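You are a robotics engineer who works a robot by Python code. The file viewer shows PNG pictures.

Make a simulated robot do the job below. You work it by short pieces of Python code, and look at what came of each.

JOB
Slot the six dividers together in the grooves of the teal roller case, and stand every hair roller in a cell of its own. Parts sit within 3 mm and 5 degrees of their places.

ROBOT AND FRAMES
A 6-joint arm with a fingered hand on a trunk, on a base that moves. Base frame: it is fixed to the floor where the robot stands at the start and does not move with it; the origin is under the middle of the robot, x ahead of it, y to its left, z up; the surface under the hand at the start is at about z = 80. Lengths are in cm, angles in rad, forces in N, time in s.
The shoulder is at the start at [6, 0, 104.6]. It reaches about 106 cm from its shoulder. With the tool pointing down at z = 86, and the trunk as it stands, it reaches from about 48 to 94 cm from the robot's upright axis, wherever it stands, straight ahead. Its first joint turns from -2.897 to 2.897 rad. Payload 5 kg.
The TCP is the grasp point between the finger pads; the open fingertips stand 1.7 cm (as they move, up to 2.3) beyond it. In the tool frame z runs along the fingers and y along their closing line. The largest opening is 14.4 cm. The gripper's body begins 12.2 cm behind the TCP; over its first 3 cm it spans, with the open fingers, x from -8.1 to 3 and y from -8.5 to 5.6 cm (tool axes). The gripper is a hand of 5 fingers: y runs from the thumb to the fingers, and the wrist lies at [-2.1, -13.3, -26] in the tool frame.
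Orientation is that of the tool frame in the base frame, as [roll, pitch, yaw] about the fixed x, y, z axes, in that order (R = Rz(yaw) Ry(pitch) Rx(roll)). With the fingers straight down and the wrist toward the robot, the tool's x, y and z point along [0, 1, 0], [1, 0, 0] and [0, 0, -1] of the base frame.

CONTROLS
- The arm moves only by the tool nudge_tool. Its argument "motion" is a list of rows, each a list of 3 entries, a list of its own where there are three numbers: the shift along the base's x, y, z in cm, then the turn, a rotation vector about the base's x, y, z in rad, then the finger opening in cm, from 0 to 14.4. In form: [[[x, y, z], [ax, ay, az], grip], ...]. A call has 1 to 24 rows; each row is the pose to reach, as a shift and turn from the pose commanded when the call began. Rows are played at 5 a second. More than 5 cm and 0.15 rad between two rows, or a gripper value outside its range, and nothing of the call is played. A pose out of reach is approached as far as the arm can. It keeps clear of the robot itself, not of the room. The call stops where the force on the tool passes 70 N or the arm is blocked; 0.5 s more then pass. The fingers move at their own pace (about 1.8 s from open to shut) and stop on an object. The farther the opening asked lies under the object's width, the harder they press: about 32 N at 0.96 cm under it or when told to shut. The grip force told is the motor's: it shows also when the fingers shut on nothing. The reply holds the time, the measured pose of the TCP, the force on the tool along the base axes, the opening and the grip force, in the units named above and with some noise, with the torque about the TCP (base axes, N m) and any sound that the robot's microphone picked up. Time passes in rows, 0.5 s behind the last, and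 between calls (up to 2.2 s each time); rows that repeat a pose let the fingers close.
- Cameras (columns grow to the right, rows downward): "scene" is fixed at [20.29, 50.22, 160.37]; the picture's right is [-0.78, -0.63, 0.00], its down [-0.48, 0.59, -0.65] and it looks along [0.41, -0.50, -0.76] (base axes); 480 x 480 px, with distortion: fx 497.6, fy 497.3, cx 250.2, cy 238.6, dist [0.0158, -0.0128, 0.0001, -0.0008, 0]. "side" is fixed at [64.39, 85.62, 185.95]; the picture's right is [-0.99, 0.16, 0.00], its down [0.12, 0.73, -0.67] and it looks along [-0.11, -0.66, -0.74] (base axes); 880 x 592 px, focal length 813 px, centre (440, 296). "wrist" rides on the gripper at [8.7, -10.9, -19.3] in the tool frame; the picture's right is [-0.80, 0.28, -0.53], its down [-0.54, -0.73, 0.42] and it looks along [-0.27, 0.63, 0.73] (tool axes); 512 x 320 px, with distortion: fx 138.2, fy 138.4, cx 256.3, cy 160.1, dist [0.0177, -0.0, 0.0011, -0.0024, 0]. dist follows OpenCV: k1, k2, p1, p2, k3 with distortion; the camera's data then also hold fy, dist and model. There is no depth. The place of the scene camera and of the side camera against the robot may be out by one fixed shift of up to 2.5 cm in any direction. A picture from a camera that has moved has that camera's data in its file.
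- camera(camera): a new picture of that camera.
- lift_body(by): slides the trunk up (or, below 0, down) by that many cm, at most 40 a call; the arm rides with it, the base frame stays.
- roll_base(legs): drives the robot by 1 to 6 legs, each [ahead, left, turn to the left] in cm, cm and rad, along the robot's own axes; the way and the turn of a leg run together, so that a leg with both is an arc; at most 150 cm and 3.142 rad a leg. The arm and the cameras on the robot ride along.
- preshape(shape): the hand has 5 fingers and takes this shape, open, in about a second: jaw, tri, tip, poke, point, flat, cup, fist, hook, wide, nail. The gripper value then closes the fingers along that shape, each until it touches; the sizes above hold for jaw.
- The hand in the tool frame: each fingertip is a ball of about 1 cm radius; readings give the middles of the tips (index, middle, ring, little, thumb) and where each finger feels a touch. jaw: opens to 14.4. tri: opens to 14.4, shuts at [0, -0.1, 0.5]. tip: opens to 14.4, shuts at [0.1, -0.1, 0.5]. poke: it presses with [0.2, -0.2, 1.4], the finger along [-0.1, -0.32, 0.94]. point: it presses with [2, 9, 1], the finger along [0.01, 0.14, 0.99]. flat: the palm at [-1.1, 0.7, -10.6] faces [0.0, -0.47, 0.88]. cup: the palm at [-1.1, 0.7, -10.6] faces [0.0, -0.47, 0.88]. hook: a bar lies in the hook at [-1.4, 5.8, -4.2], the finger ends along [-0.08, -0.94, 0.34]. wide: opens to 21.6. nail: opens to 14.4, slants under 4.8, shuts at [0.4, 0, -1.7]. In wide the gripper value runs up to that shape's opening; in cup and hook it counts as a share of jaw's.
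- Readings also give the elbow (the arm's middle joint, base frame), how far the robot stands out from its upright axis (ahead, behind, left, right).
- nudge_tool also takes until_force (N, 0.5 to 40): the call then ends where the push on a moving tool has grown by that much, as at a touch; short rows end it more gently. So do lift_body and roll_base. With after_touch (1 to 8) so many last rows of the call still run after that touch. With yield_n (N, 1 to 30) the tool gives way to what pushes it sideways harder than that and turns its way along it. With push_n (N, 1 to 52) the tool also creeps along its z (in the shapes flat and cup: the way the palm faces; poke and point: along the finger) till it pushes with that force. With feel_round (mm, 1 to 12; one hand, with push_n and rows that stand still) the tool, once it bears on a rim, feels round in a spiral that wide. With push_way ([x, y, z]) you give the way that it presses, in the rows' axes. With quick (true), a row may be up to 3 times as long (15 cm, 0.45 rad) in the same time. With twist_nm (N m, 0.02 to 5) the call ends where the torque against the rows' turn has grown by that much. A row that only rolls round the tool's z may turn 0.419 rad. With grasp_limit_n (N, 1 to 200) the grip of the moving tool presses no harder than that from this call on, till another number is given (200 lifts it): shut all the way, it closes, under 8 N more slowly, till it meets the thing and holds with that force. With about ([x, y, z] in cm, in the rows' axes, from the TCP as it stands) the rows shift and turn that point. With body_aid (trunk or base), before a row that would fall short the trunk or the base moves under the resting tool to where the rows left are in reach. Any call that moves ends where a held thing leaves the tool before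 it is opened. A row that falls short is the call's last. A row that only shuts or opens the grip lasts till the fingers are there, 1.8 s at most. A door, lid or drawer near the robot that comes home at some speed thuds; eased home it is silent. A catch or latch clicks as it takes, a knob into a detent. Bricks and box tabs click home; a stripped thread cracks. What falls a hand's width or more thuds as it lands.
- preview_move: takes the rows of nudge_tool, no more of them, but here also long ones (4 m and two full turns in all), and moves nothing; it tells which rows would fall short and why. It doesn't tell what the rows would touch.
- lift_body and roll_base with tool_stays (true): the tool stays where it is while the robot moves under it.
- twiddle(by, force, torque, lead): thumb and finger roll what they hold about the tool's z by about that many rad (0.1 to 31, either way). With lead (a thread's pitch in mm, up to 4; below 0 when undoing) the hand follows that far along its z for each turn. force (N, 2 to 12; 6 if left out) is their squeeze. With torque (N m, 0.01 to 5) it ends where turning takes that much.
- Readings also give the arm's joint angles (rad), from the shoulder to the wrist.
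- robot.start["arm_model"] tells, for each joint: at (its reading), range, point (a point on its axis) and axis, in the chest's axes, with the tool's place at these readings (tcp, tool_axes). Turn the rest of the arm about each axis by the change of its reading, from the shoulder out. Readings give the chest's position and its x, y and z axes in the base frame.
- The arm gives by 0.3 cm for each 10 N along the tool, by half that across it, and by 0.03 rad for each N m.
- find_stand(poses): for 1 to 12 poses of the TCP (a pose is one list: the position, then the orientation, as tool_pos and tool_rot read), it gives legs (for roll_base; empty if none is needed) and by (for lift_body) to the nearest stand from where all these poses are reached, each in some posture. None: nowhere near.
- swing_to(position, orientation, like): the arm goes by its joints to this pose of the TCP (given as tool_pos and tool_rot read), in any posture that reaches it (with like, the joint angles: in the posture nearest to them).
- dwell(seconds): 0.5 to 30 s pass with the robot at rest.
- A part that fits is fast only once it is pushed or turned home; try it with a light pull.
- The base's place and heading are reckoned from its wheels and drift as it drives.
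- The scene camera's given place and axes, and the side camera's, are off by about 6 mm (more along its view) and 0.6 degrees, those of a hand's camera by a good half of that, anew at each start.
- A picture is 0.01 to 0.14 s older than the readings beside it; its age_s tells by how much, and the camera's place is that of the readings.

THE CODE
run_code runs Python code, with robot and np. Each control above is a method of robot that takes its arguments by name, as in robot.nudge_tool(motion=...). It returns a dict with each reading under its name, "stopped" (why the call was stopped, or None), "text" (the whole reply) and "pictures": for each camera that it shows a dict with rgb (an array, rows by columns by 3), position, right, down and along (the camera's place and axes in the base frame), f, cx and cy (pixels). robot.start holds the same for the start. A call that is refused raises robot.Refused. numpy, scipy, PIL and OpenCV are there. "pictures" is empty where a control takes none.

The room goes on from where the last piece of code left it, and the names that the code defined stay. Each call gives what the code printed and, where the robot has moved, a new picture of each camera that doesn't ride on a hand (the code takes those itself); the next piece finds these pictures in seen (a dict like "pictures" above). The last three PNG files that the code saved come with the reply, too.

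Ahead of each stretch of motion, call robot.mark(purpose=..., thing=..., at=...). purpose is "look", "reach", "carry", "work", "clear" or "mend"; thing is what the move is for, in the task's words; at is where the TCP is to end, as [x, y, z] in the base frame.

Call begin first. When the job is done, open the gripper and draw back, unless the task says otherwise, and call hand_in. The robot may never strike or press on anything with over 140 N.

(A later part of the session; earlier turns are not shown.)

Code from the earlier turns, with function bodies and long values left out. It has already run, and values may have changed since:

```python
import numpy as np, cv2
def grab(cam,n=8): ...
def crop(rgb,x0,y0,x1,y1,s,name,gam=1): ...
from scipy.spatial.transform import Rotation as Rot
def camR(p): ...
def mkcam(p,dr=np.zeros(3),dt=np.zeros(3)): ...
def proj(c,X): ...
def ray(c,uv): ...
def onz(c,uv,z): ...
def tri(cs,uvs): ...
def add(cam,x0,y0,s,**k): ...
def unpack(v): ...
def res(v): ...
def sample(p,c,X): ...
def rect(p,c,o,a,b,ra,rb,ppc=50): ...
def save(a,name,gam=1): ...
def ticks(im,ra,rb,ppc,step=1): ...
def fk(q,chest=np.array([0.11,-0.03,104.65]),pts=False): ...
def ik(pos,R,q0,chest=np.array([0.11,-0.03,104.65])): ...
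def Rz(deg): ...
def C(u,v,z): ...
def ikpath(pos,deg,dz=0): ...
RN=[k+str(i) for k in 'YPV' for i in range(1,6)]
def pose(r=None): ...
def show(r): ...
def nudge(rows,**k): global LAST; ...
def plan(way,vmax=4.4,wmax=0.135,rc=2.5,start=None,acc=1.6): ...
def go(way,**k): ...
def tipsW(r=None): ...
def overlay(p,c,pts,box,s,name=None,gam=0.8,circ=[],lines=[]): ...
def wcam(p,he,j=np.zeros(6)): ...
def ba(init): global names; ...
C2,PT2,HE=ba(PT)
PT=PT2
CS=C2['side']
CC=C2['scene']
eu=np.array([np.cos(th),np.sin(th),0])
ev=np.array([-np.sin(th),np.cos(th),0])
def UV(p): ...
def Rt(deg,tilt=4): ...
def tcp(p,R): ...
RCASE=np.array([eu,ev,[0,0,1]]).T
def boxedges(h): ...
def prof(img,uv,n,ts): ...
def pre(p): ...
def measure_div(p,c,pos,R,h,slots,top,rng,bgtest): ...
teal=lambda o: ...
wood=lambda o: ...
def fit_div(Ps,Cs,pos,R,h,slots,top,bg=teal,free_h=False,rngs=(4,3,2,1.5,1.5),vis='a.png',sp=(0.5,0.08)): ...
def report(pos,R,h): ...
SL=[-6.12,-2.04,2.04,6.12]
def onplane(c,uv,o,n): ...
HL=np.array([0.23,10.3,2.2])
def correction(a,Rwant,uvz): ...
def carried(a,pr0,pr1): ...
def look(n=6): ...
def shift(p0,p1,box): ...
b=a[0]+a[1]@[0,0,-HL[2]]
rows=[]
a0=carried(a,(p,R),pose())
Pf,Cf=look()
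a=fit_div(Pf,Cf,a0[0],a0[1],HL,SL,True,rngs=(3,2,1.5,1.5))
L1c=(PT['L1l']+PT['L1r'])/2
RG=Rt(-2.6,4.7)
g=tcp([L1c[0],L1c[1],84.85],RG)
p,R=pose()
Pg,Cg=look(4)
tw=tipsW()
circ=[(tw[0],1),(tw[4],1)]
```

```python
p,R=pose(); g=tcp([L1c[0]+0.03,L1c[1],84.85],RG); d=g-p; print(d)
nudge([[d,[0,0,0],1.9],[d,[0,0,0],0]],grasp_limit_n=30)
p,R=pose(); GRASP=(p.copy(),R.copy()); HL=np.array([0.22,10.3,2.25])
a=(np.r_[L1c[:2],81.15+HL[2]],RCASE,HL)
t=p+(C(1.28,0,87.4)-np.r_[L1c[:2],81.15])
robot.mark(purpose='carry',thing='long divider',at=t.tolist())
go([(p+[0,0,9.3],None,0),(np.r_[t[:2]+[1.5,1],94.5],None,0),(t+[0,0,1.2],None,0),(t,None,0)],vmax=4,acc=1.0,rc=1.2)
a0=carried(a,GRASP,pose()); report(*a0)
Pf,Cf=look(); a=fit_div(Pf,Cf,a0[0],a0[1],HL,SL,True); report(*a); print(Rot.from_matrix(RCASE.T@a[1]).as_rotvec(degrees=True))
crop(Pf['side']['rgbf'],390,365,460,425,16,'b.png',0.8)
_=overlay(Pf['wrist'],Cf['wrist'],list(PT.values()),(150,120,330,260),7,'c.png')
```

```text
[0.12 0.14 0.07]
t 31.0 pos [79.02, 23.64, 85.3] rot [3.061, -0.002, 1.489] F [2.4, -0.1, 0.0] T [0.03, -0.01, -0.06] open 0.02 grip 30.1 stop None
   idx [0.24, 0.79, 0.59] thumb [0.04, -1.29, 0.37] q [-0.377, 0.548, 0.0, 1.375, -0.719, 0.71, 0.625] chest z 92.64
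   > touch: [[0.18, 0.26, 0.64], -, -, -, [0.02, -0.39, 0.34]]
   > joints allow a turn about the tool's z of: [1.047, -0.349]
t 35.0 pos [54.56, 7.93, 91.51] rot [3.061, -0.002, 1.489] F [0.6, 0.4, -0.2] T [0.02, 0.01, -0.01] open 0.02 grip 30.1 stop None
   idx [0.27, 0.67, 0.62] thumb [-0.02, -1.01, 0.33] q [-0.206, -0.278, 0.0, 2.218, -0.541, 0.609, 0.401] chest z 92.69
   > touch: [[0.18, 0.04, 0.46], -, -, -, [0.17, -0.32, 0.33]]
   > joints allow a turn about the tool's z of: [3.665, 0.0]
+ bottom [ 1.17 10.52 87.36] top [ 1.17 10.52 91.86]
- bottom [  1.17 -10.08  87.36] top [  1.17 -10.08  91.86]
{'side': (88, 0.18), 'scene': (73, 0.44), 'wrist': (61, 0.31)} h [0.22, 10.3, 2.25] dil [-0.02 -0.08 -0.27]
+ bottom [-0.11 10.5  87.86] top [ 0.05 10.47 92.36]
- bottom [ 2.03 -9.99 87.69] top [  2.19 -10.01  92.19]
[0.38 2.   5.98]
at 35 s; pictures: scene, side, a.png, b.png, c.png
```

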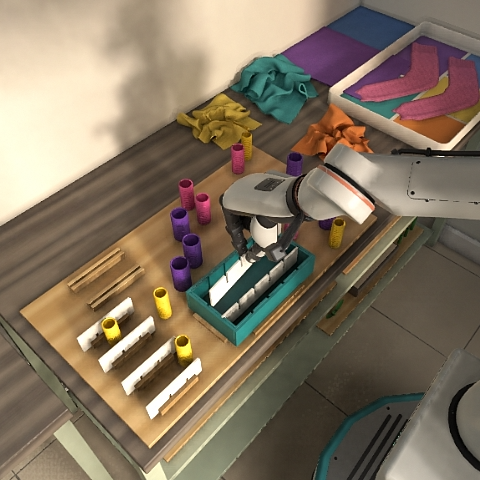

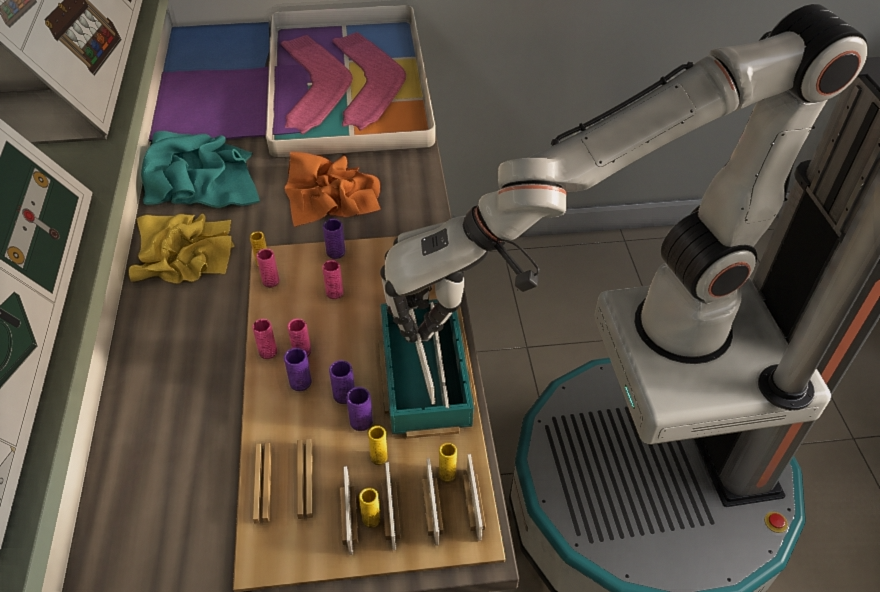

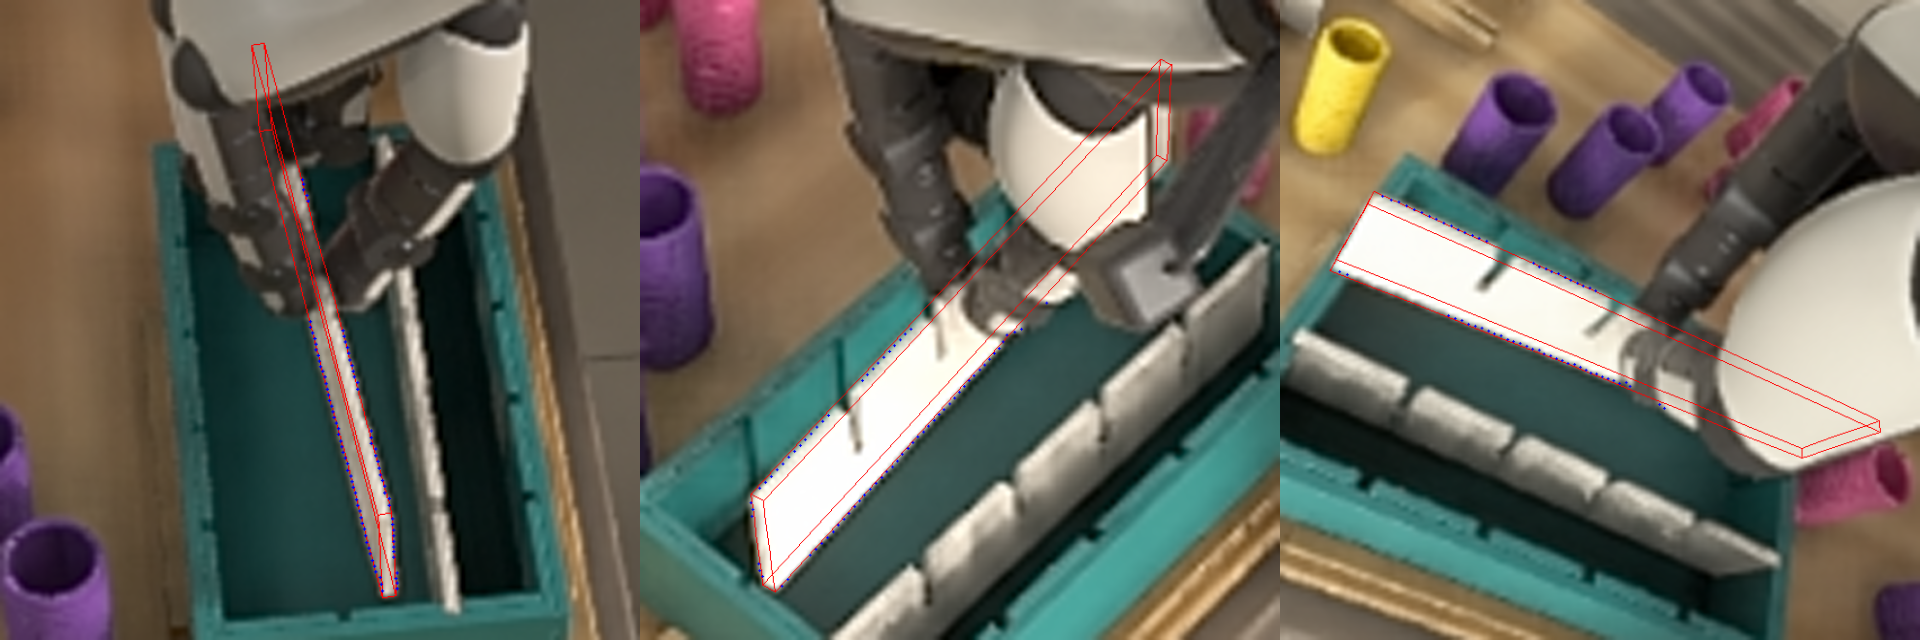

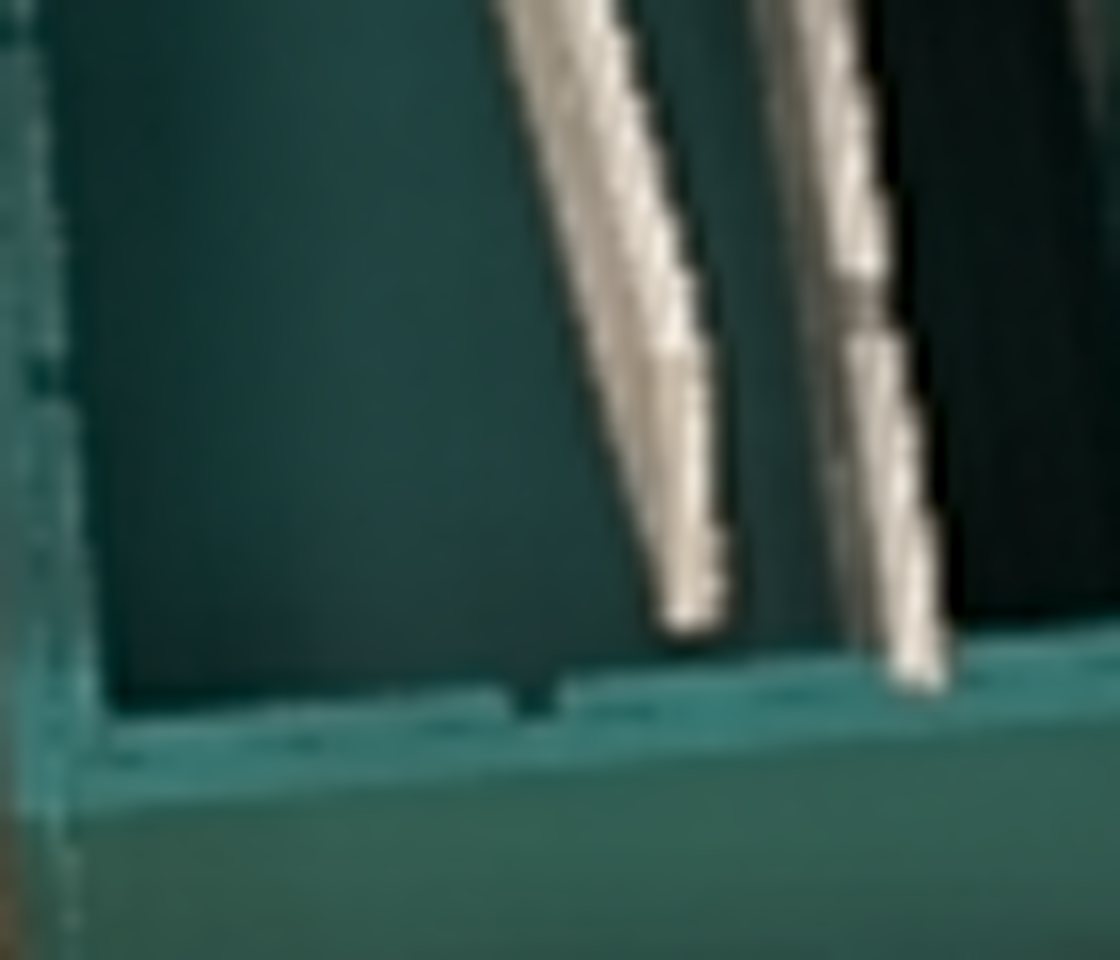

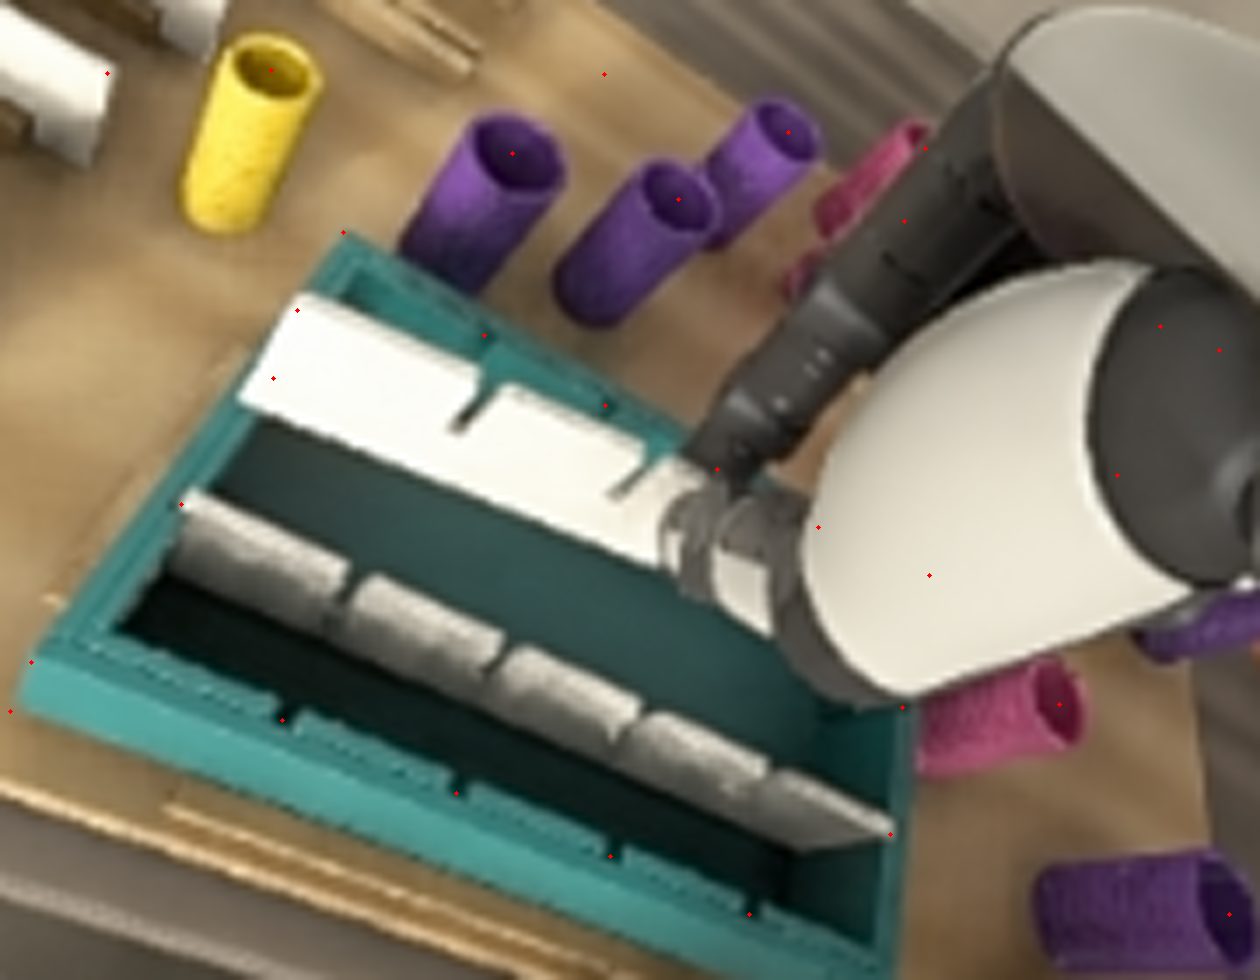

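```python
p,R=pose()
d,w=correction(a,RCASE,(1.28,0,87.0)); print(d,w)
dz=np.array([0,0,d[2]]); dh=d-dz
robot.mark(purpose='carry',thing='long divider',at=(p+d).tolist())
nudge([[dh*.35,w*.35,0],[dh*.8+dz*.2,w*.8,0],[dh+dz*.5,w,0],[dh+dz*.8,w,0],[d,w,0]])
a0=carried(a,(p,R),pose()); report(*a0)
Pf,Cf=look(); a=fit_div(Pf,Cf,a0[0],a0[1],HL,SL,True,rngs=(3,2,1.5,1.5)); report(*a); print(Rot.from_matrix(RCASE.T@a[1]).as_rotvec(degrees=True))
overlay(Pf['side'],CS,[PT['lf']],(390,365,460,425),16,'b.png')
_=overlay(Pf['wrist'],Cf['wrist'],list(PT.values()),(150,120,330,260),7,'c.png')
```

```text
[ 0.17 -0.25 -0.77] [-0.01 -0.03 -0.1 ]
t 36.2 pos [54.73, 7.58, 90.93] rot [3.025, 0.002, 1.384] F [-0.4, 0.3, 0.1] T [-0.02, 0.01, -0.01] open 0.02 grip 29.5 stop None
   idx [0.27, 0.67, 0.62] thumb [-0.02, -1.01, 0.33] q [-0.258, -0.274, 0.0, 2.248, -0.778, 0.628, 0.719] chest z 92.69
   > touch: [[0.24, 0.09, 0.46], -, -, -, [0.23, -0.27, 0.5]]
   > joints allow a turn about the tool's z of: [3.491, -0.175]
+ bottom [ 1.3  10.19 87.18] top [ 1.3  10.2  91.68]
- bottom [  1.28 -10.41  87.2 ] top [  1.28 -10.4   91.7 ]
{'side': (79, 0.17), 'scene': (71, 0.35), 'wrist': (73, 0.33)} h [0.22, 10.3, 2.25] dil [-0.2  -0.11 -0.19]
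+ bottom [ 1.41 10.35 87.02] top [ 1.37 10.36 91.52]
- bottom [  1.3  -10.25  87.06] top [  1.26 -10.24  91.56]
[-0.11 -0.53 -0.32]
at 36 s; pictures: scene, side, a.png, b.png, c.png
```

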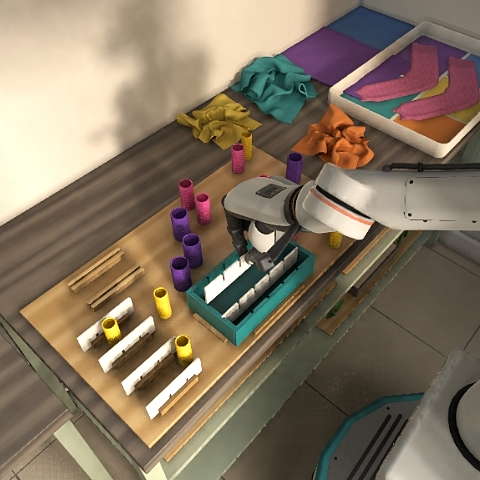

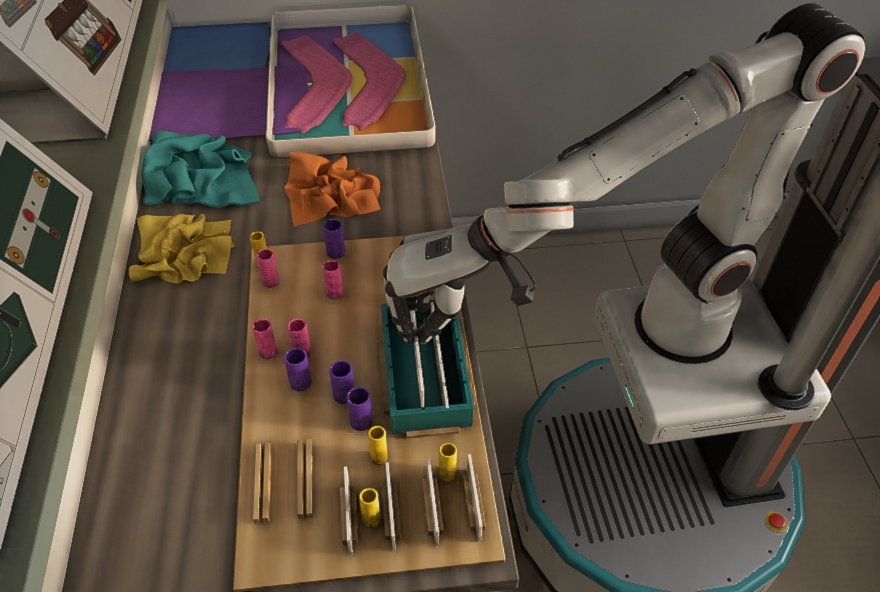

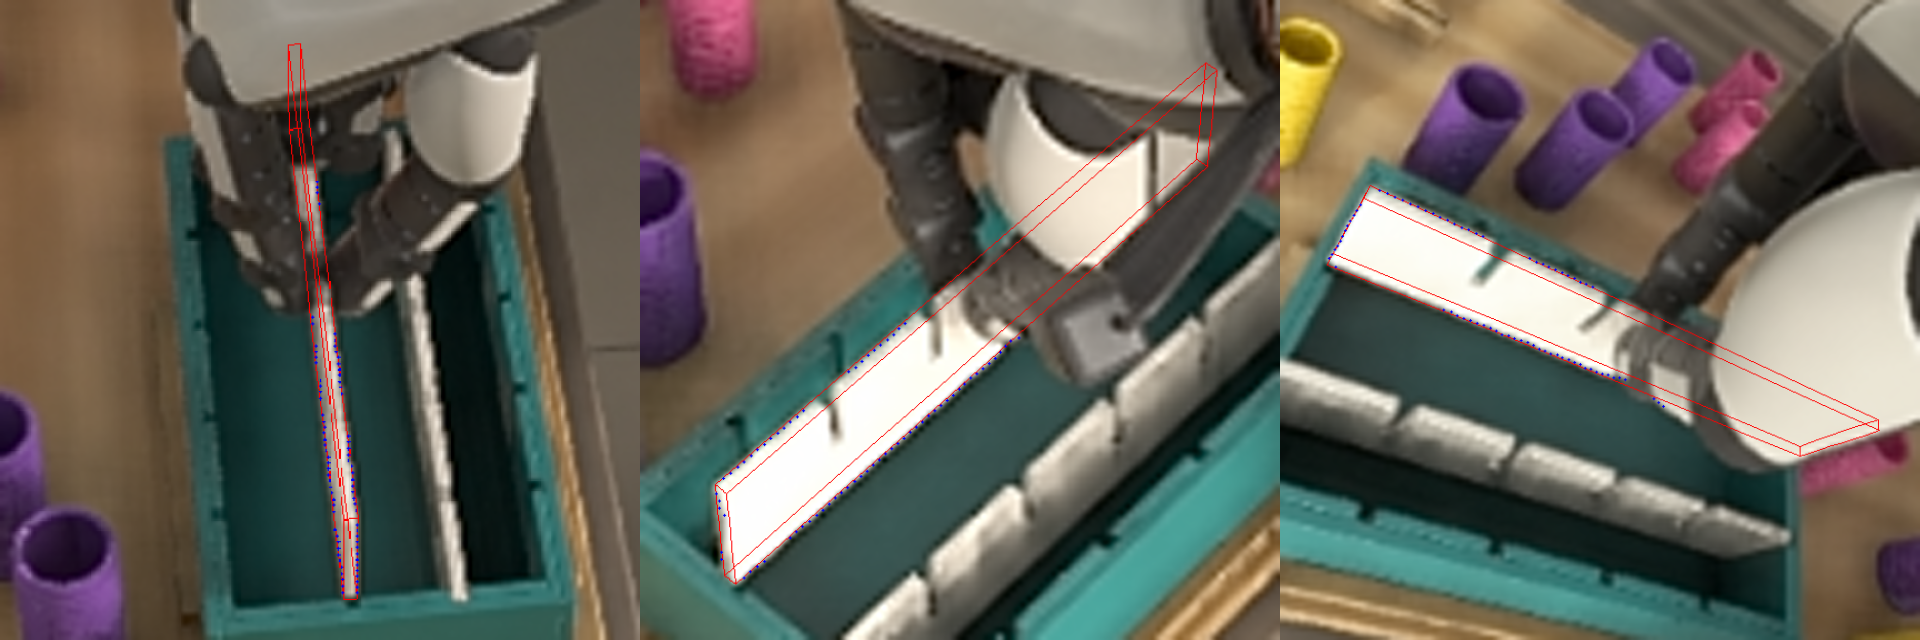

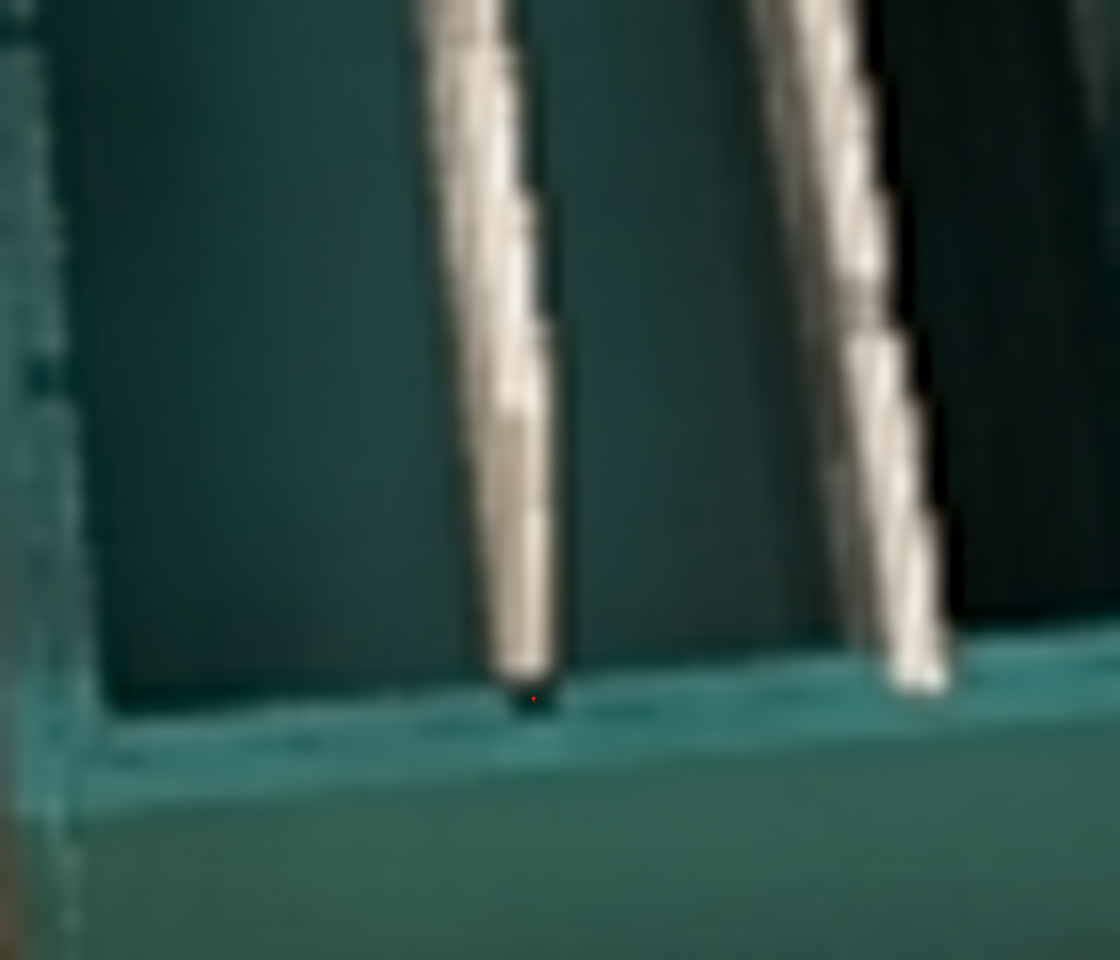

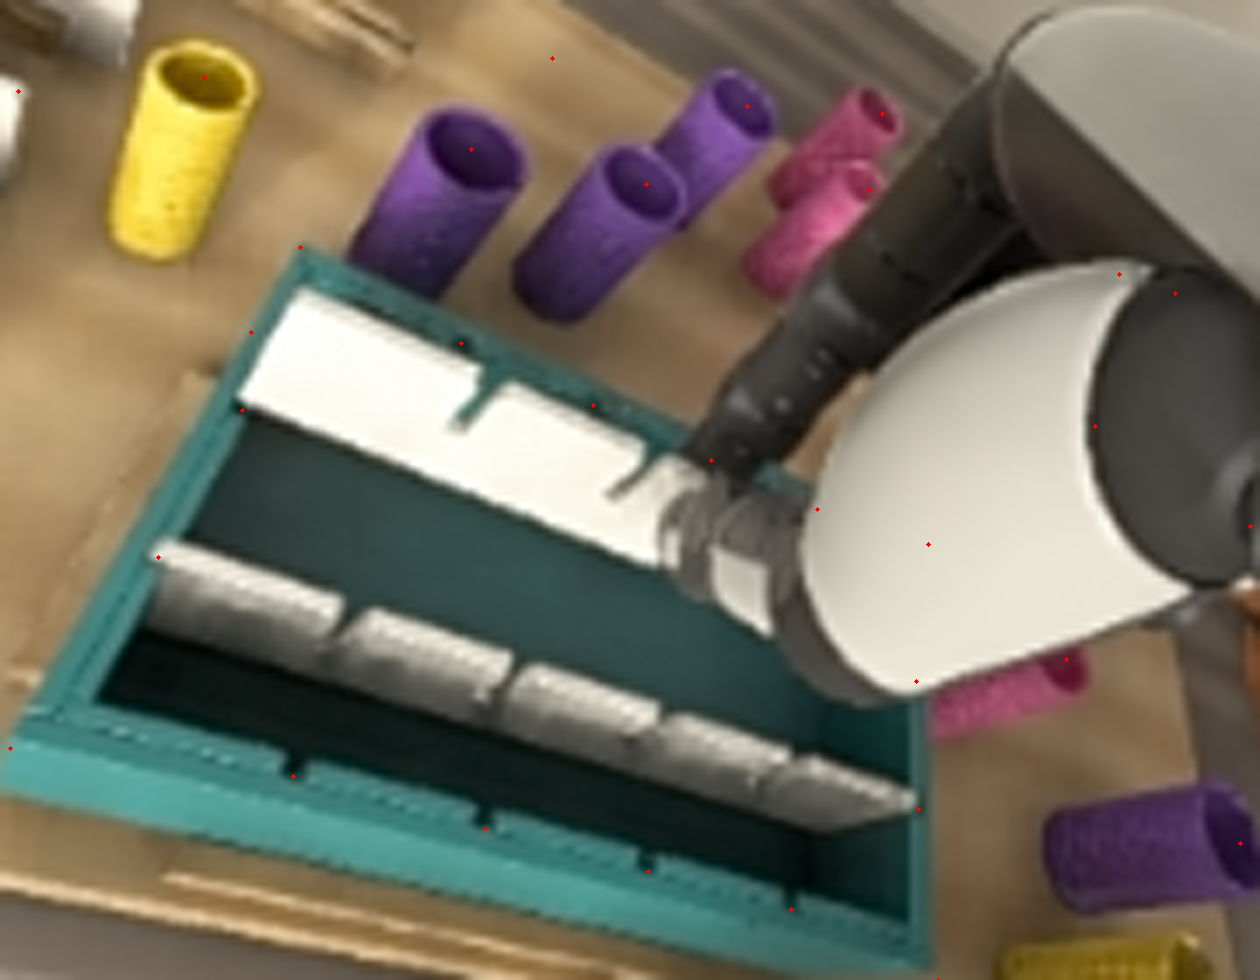

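```python
p,R=pose()
d=-0.08*eu-0.03*ev; w=np.array([0,0,np.radians(0.15)])
nudge([[d+[0,0,-0.1],w,0]]+[[d+[0,0,-z],w,0] for z in np.arange(0.25,1.31,0.15)],until_force=3)
a0=carried(a,(p,R),pose()); report(*a0)
Pf,Cf=look(); a=fit_div(Pf,Cf,a0[0],a0[1],HL,SL,True,rngs=(3,2,1.5,1.5)); report(*a); print(Rot.from_matrix(RCASE.T@a[1]).as_rotvec(degrees=True))
_=overlay(Pf['wrist'],Cf['wrist'],list(PT.values()),(150,120,330,260),7,'c.png')
```

```text
t 38.5 pos [54.81, 7.58, 89.63] rot [3.025, 0.002, 1.384] F [1.0, 0.6, -0.4] T [-0.01, -0.02, 0.01] open 0.02 grip 30.2 stop None
   idx [0.27, 0.67, 0.62] thumb [0.09, -1.13, 0.42] q [-0.255, -0.26, 0.0, 2.272, -0.805, 0.592, 0.766] chest z 92.69
   > touch: [[0.24, 0.07, 0.59], -, -, -, [0.14, -0.32, 0.41]]
   > joints allow a turn about the tool's z of: [3.491, -0.175]
+ bottom [ 1.49 10.36 85.72] top [ 1.45 10.36 90.22]
- bottom [  1.38 -10.24  85.76] top [  1.34 -10.24  90.26]
{'side': (68, 0.26), 'scene': (64, 0.21), 'wrist': (64, 0.32)} h [0.22, 10.3, 2.25] dil [-0.07 -0.35 -0.29]
+ bottom [ 1.35 10.36 85.62] top [ 1.35 10.37 90.12]
- bottom [  1.26 -10.24  85.67] top [  1.26 -10.23  90.17]
[-0.15 -0.01 -0.24]
at 39 s; pictures: scene, side, a.png, c.png
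```

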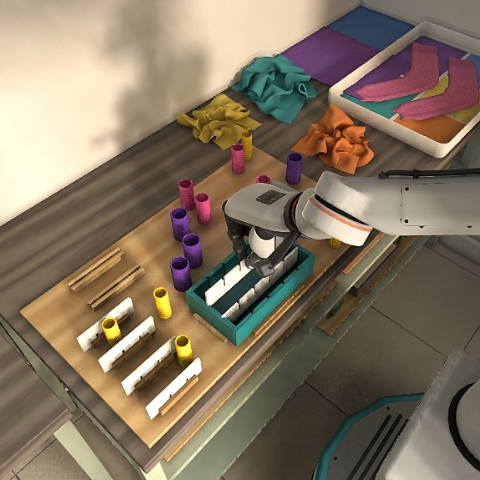

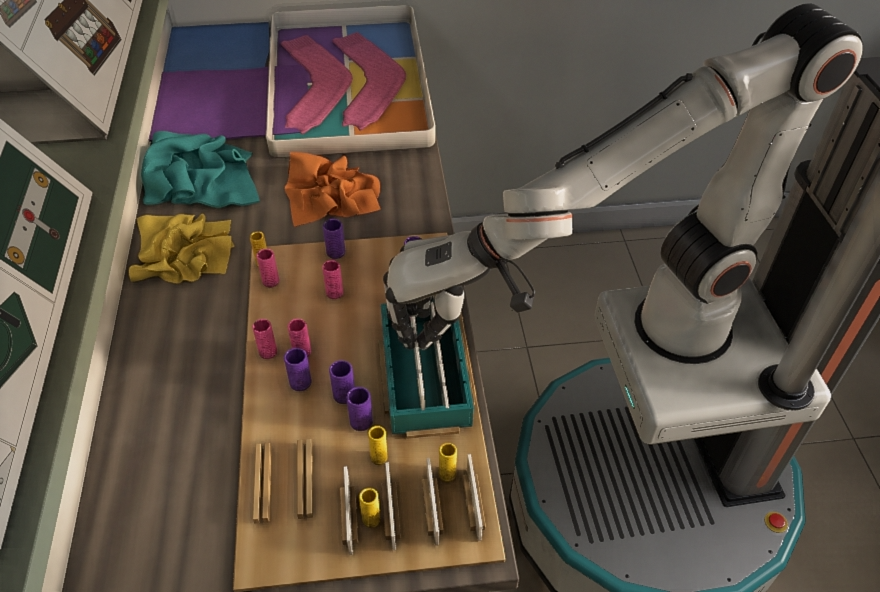

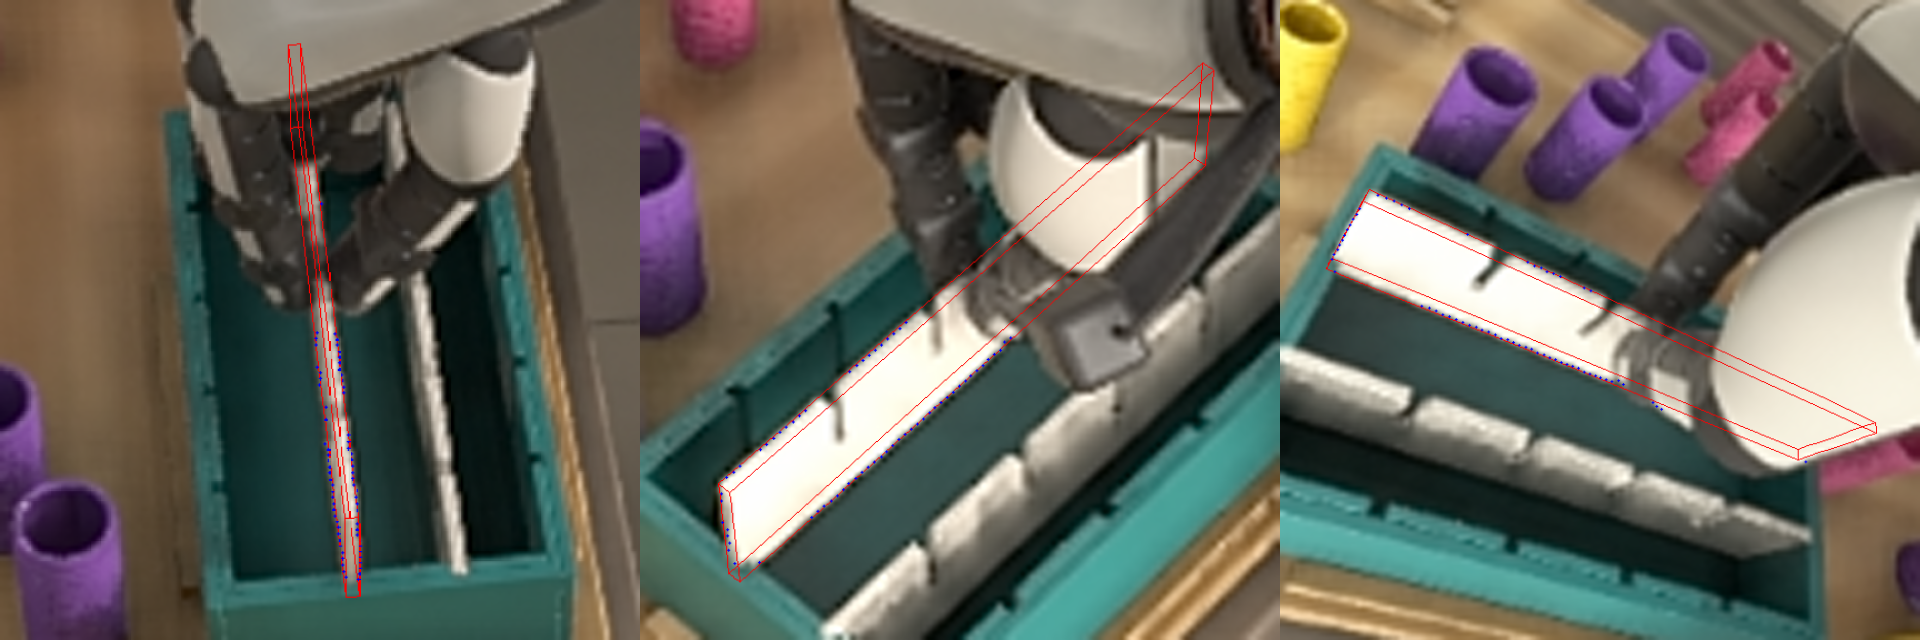

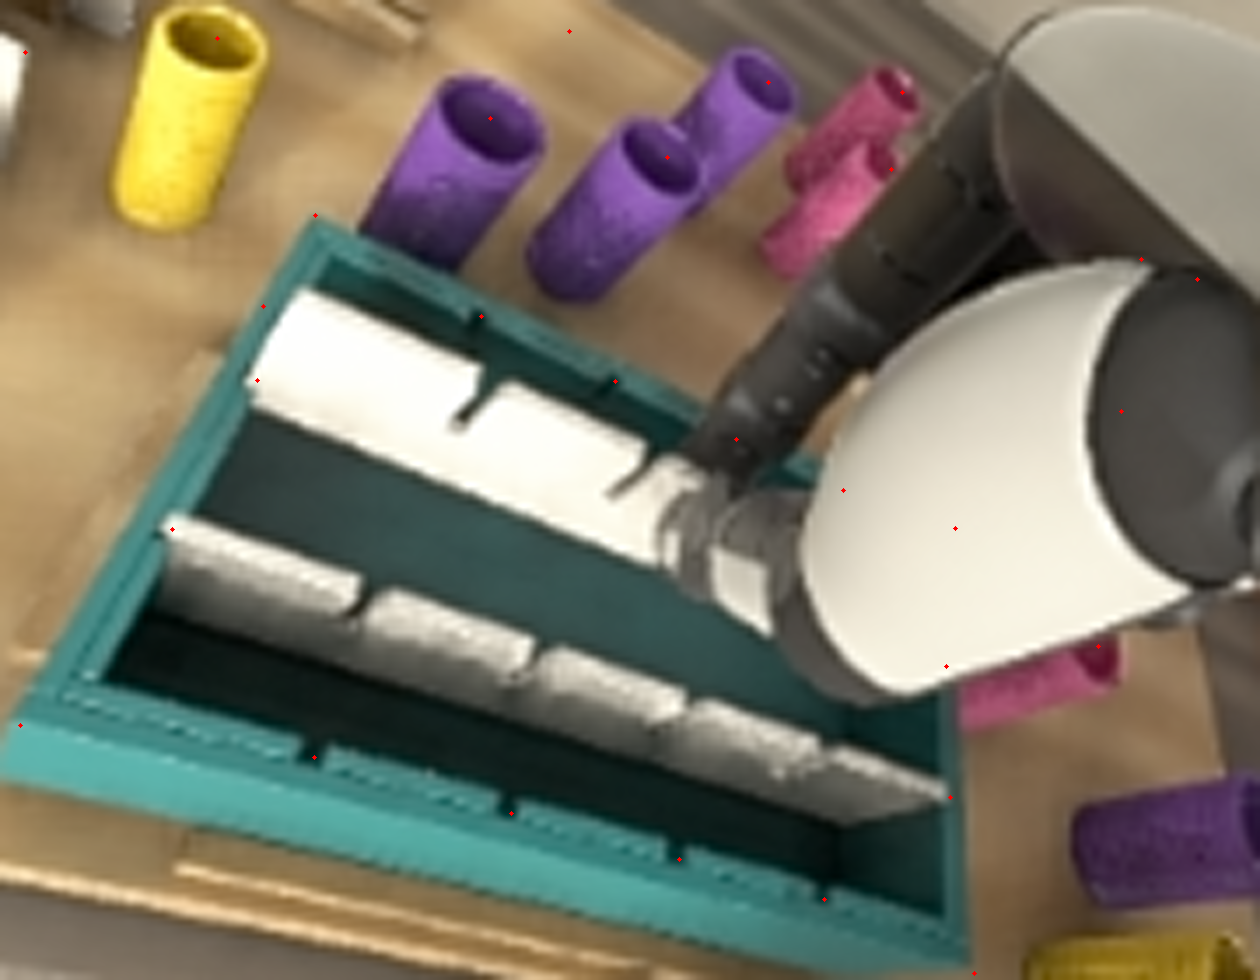

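```python
p,R=pose()
zs=list(np.arange(0.4,3.3,0.4))+[3.45,3.65,3.85,4.05,4.25]
nudge([[[0,-0.02,-z],[0,0,0],0] for z in zs],until_force=4)
a0=carried(a,(p,R),pose()); report(*a0)
Pf,Cf=look(3)
crop(Pf['side']['rgbf'],370,290,480,430,8,'b.png',0.8)
_=overlay(Pf['wrist'],Cf['wrist'],list(PT.values()),(150,120,330,260),7,'c.png')
```

```text
t 41.3 pos [54.79, 7.51, 86.1] rot [3.025, 0.002, 1.384] F [-0.6, 0.2, 1.4] T [0.01, -0.01, 0.03] open 0.02 grip 30.1 stop stopped in row 12: the force on the tool changed by as much as was asked; the commanded pose now lies on the row's line, as far along as the tool got
   idx [0.27, 0.67, 0.62] thumb [0.09, -1.13, 0.42] q [-0.257, -0.216, 0.0, 2.327, -0.908, 0.504, 0.932] chest z 92.69
   > touch: [[0.18, 0.1, 0.67], -, -, -, [0.23, -0.31, 0.51]]
   > joints allow a turn about the tool's z of: [3.491, 0.0]
   > stopped in row 12: the force on the tool changed by as much as was asked; the commanded pose now lies on the row's line, as far along as the tool got
+ bottom [ 1.33 10.29 82.09] top [ 1.33 10.3  86.59]
- bottom [  1.25 -10.31  82.14] top [  1.24 -10.3   86.64]
at 41 s; pictures: scene, side, b.png, c.png
```

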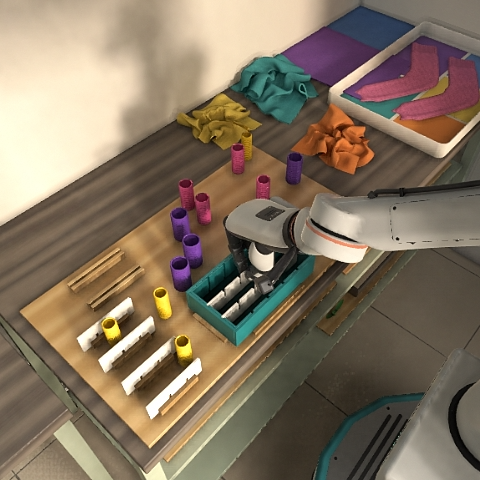

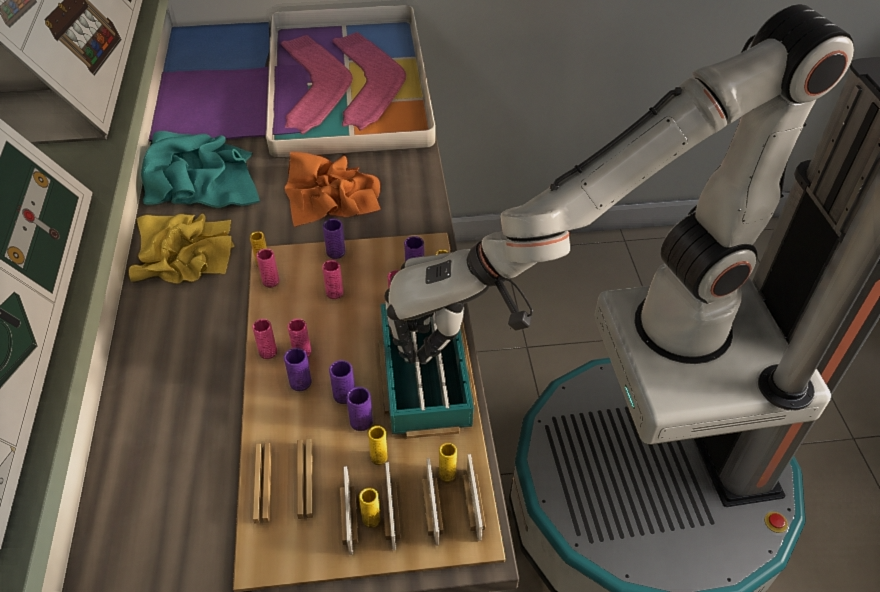

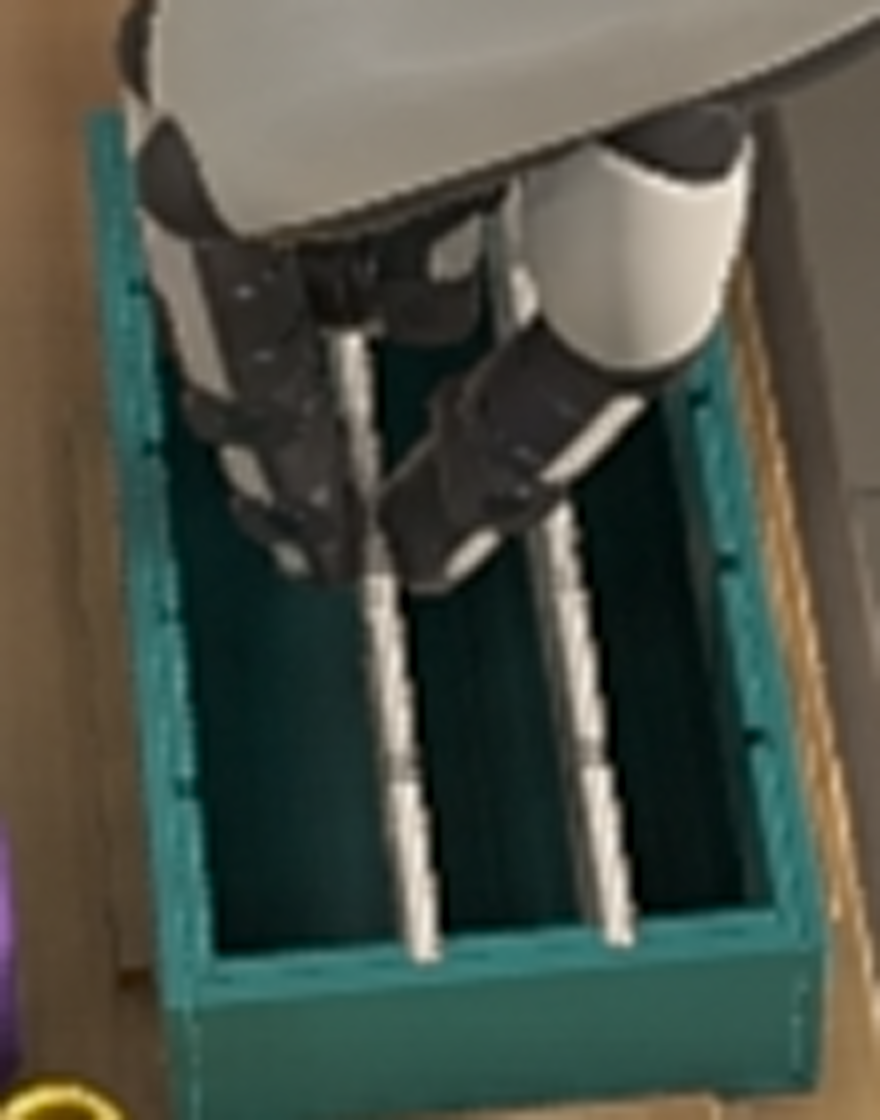

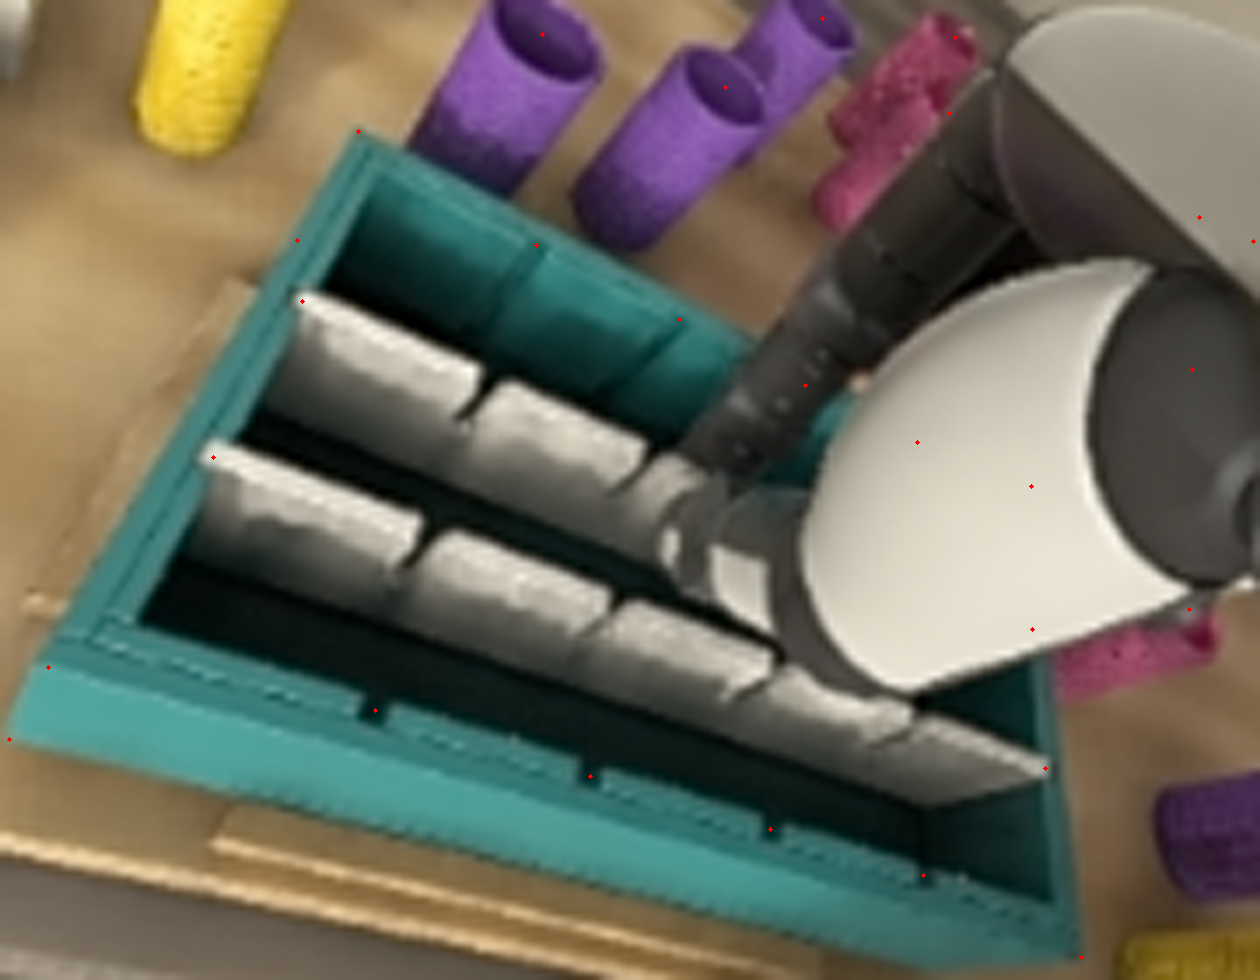

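```python
pa=np.array([45.8,-24.09,102.28]); Ra=Rot.from_euler('xyz',[3.141,0,1.568]).as_matrix()
for s_,c_ in [((540,572),(485,662)),((440,560),(365,615)),((565,500),(545,610)),((325,725),(232,718)),((800,675),(705,920)),((790,630),(700,850))]:
    X=tri([CS,CC],[(330+s_[0]/5,s_[1]/5),(320+c_[0]/6,c_[1]/6)]); print((Ra.T@(X-pa)).round(2), (proj(CS,X)-[330,0])*5-s_)
for k in RN+['V5n']: print(k,UV(PT[k]))
```

```text
[-0.44  0.58 -4.72] [0.01 0.13]
[ 0.75  3.98 -5.89] [ 1.02 12.37]
[-1.46 -0.39 -6.53] [0.2  4.19]
[0.1  7.83 0.31] [0.25 2.15]
[ 0.16 -8.17 -0.1 ] [0.07 0.81]
[ 0.97 -7.52 -2.72] [-0.18 -2.56]
Y1 [ 26.08 -27.36  88.13]
Y2 [ -5.03 -19.47  88.12]
Y3 [ 8.24 14.57 88.13]
Y4 [-1.3  18.4  88.12]
Y5 [ 9.93 24.2  88.12]
P1 [ 24.6  -22.69  88.1 ]
P2 [ 13.67 -18.77  88.11]
P3 [  3.06 -15.3   88.11]
P4 [24.66 -7.03 88.11]
P5 [19.25 -6.49 88.1 ]
V1 [ 13.1  -28.7   88.14]
V2 [ -0.57 -22.81  88.15]
V3 [19.52 -0.35 88.15]
V4 [12.85  2.82 88.14]
V5 [14.28 12.92 88.15]
V5n [10.47  8.19 88.13]
at 41 s; pictures: none, as the robot has not moved
```

```python
p,R=pose()
robot.mark(purpose='clear',thing='long divider',at=(p+[0,0,5]).tolist())
nudge([[[0,0,0.03],[0,0,0],0.9]])
PIN=np.array([0.15,-0.12,0.48])
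SC={n:(PT[n+'l']+PT[n+'r'])/2 for n in ['S1','S2','S3','S4']}
RG=Rt(-7,6); pin=SC['S1']-0.5*ev; pin[2]=84.9; g=tcp(pin,RG); print(g)
p,R=pose()
robot.mark(purpose='reach',thing='short divider',at=g.tolist())
go([(p+[0,0,3],None,0.9),(p+[0,1,6],None,1.3),(g+[0,-1,6.5],RG,1.9),(g+[0,0,4],RG,1.9),(g,RG,1.9)],vmax=4.2,acc=1.2,rc=1.5)
Pg,Cg=look(4)
tw=tipsW(); print(UV(tw[0]),UV(tw[4]),UV(pin)); circ=[(tw[0],1),(tw[4],1)]
overlay(Pg['side'],CS,list(PT.values()),(400,390,540,560),6,'a.png',circ=circ)
overlay(Pg['wrist'],Cg['wrist'],list(PT.values()),(130,120,330,280),6,'b.png',circ=circ)
_=overlay(Pg['scene'],CC,list(PT.values()),(175,205,335,355),7,'c.png')
```

```text
t 42.8 pos [54.81, 7.56, 86.1] rot [3.025, 0.002, 1.384] F [0.2, 0.3, 1.0] T [-0.01, 0.0, 0.02] open 1.24 grip 0.1 stop None
   idx [0.18, 1.46, 0.5] thumb [-0.01, -1.61, 0.36] q [-0.258, -0.216, 0.0, 2.325, -0.909, 0.506, 0.934] chest z 92.69
   > joints allow a turn about the tool's z of: [3.491, 0.0]
[50.1  30.8  85.39]
t 45.9 pos [50.06, 30.81, 85.28] rot [3.04, 0.001, 1.406] F [0.1, -0.2, 0.1] T [0.02, -0.01, 0.02] open 2.07 grip 0.0 stop None
   idx [0.12, 1.94, 0.53] thumb [0.02, -2.11, 0.44] q [-0.84, 0.028, 0.0, 2.091, -1.169, 0.939, 1.349] chest z 92.55
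   > joints allow a turn about the tool's z of: [2.967, -0.524]
[-2.32 22.69 84.95] [-6.34 23.08 84.63] [-4.31 22.96 84.9 ]
at 46 s; pictures: scene, side, a.png, b.png, c.png
```

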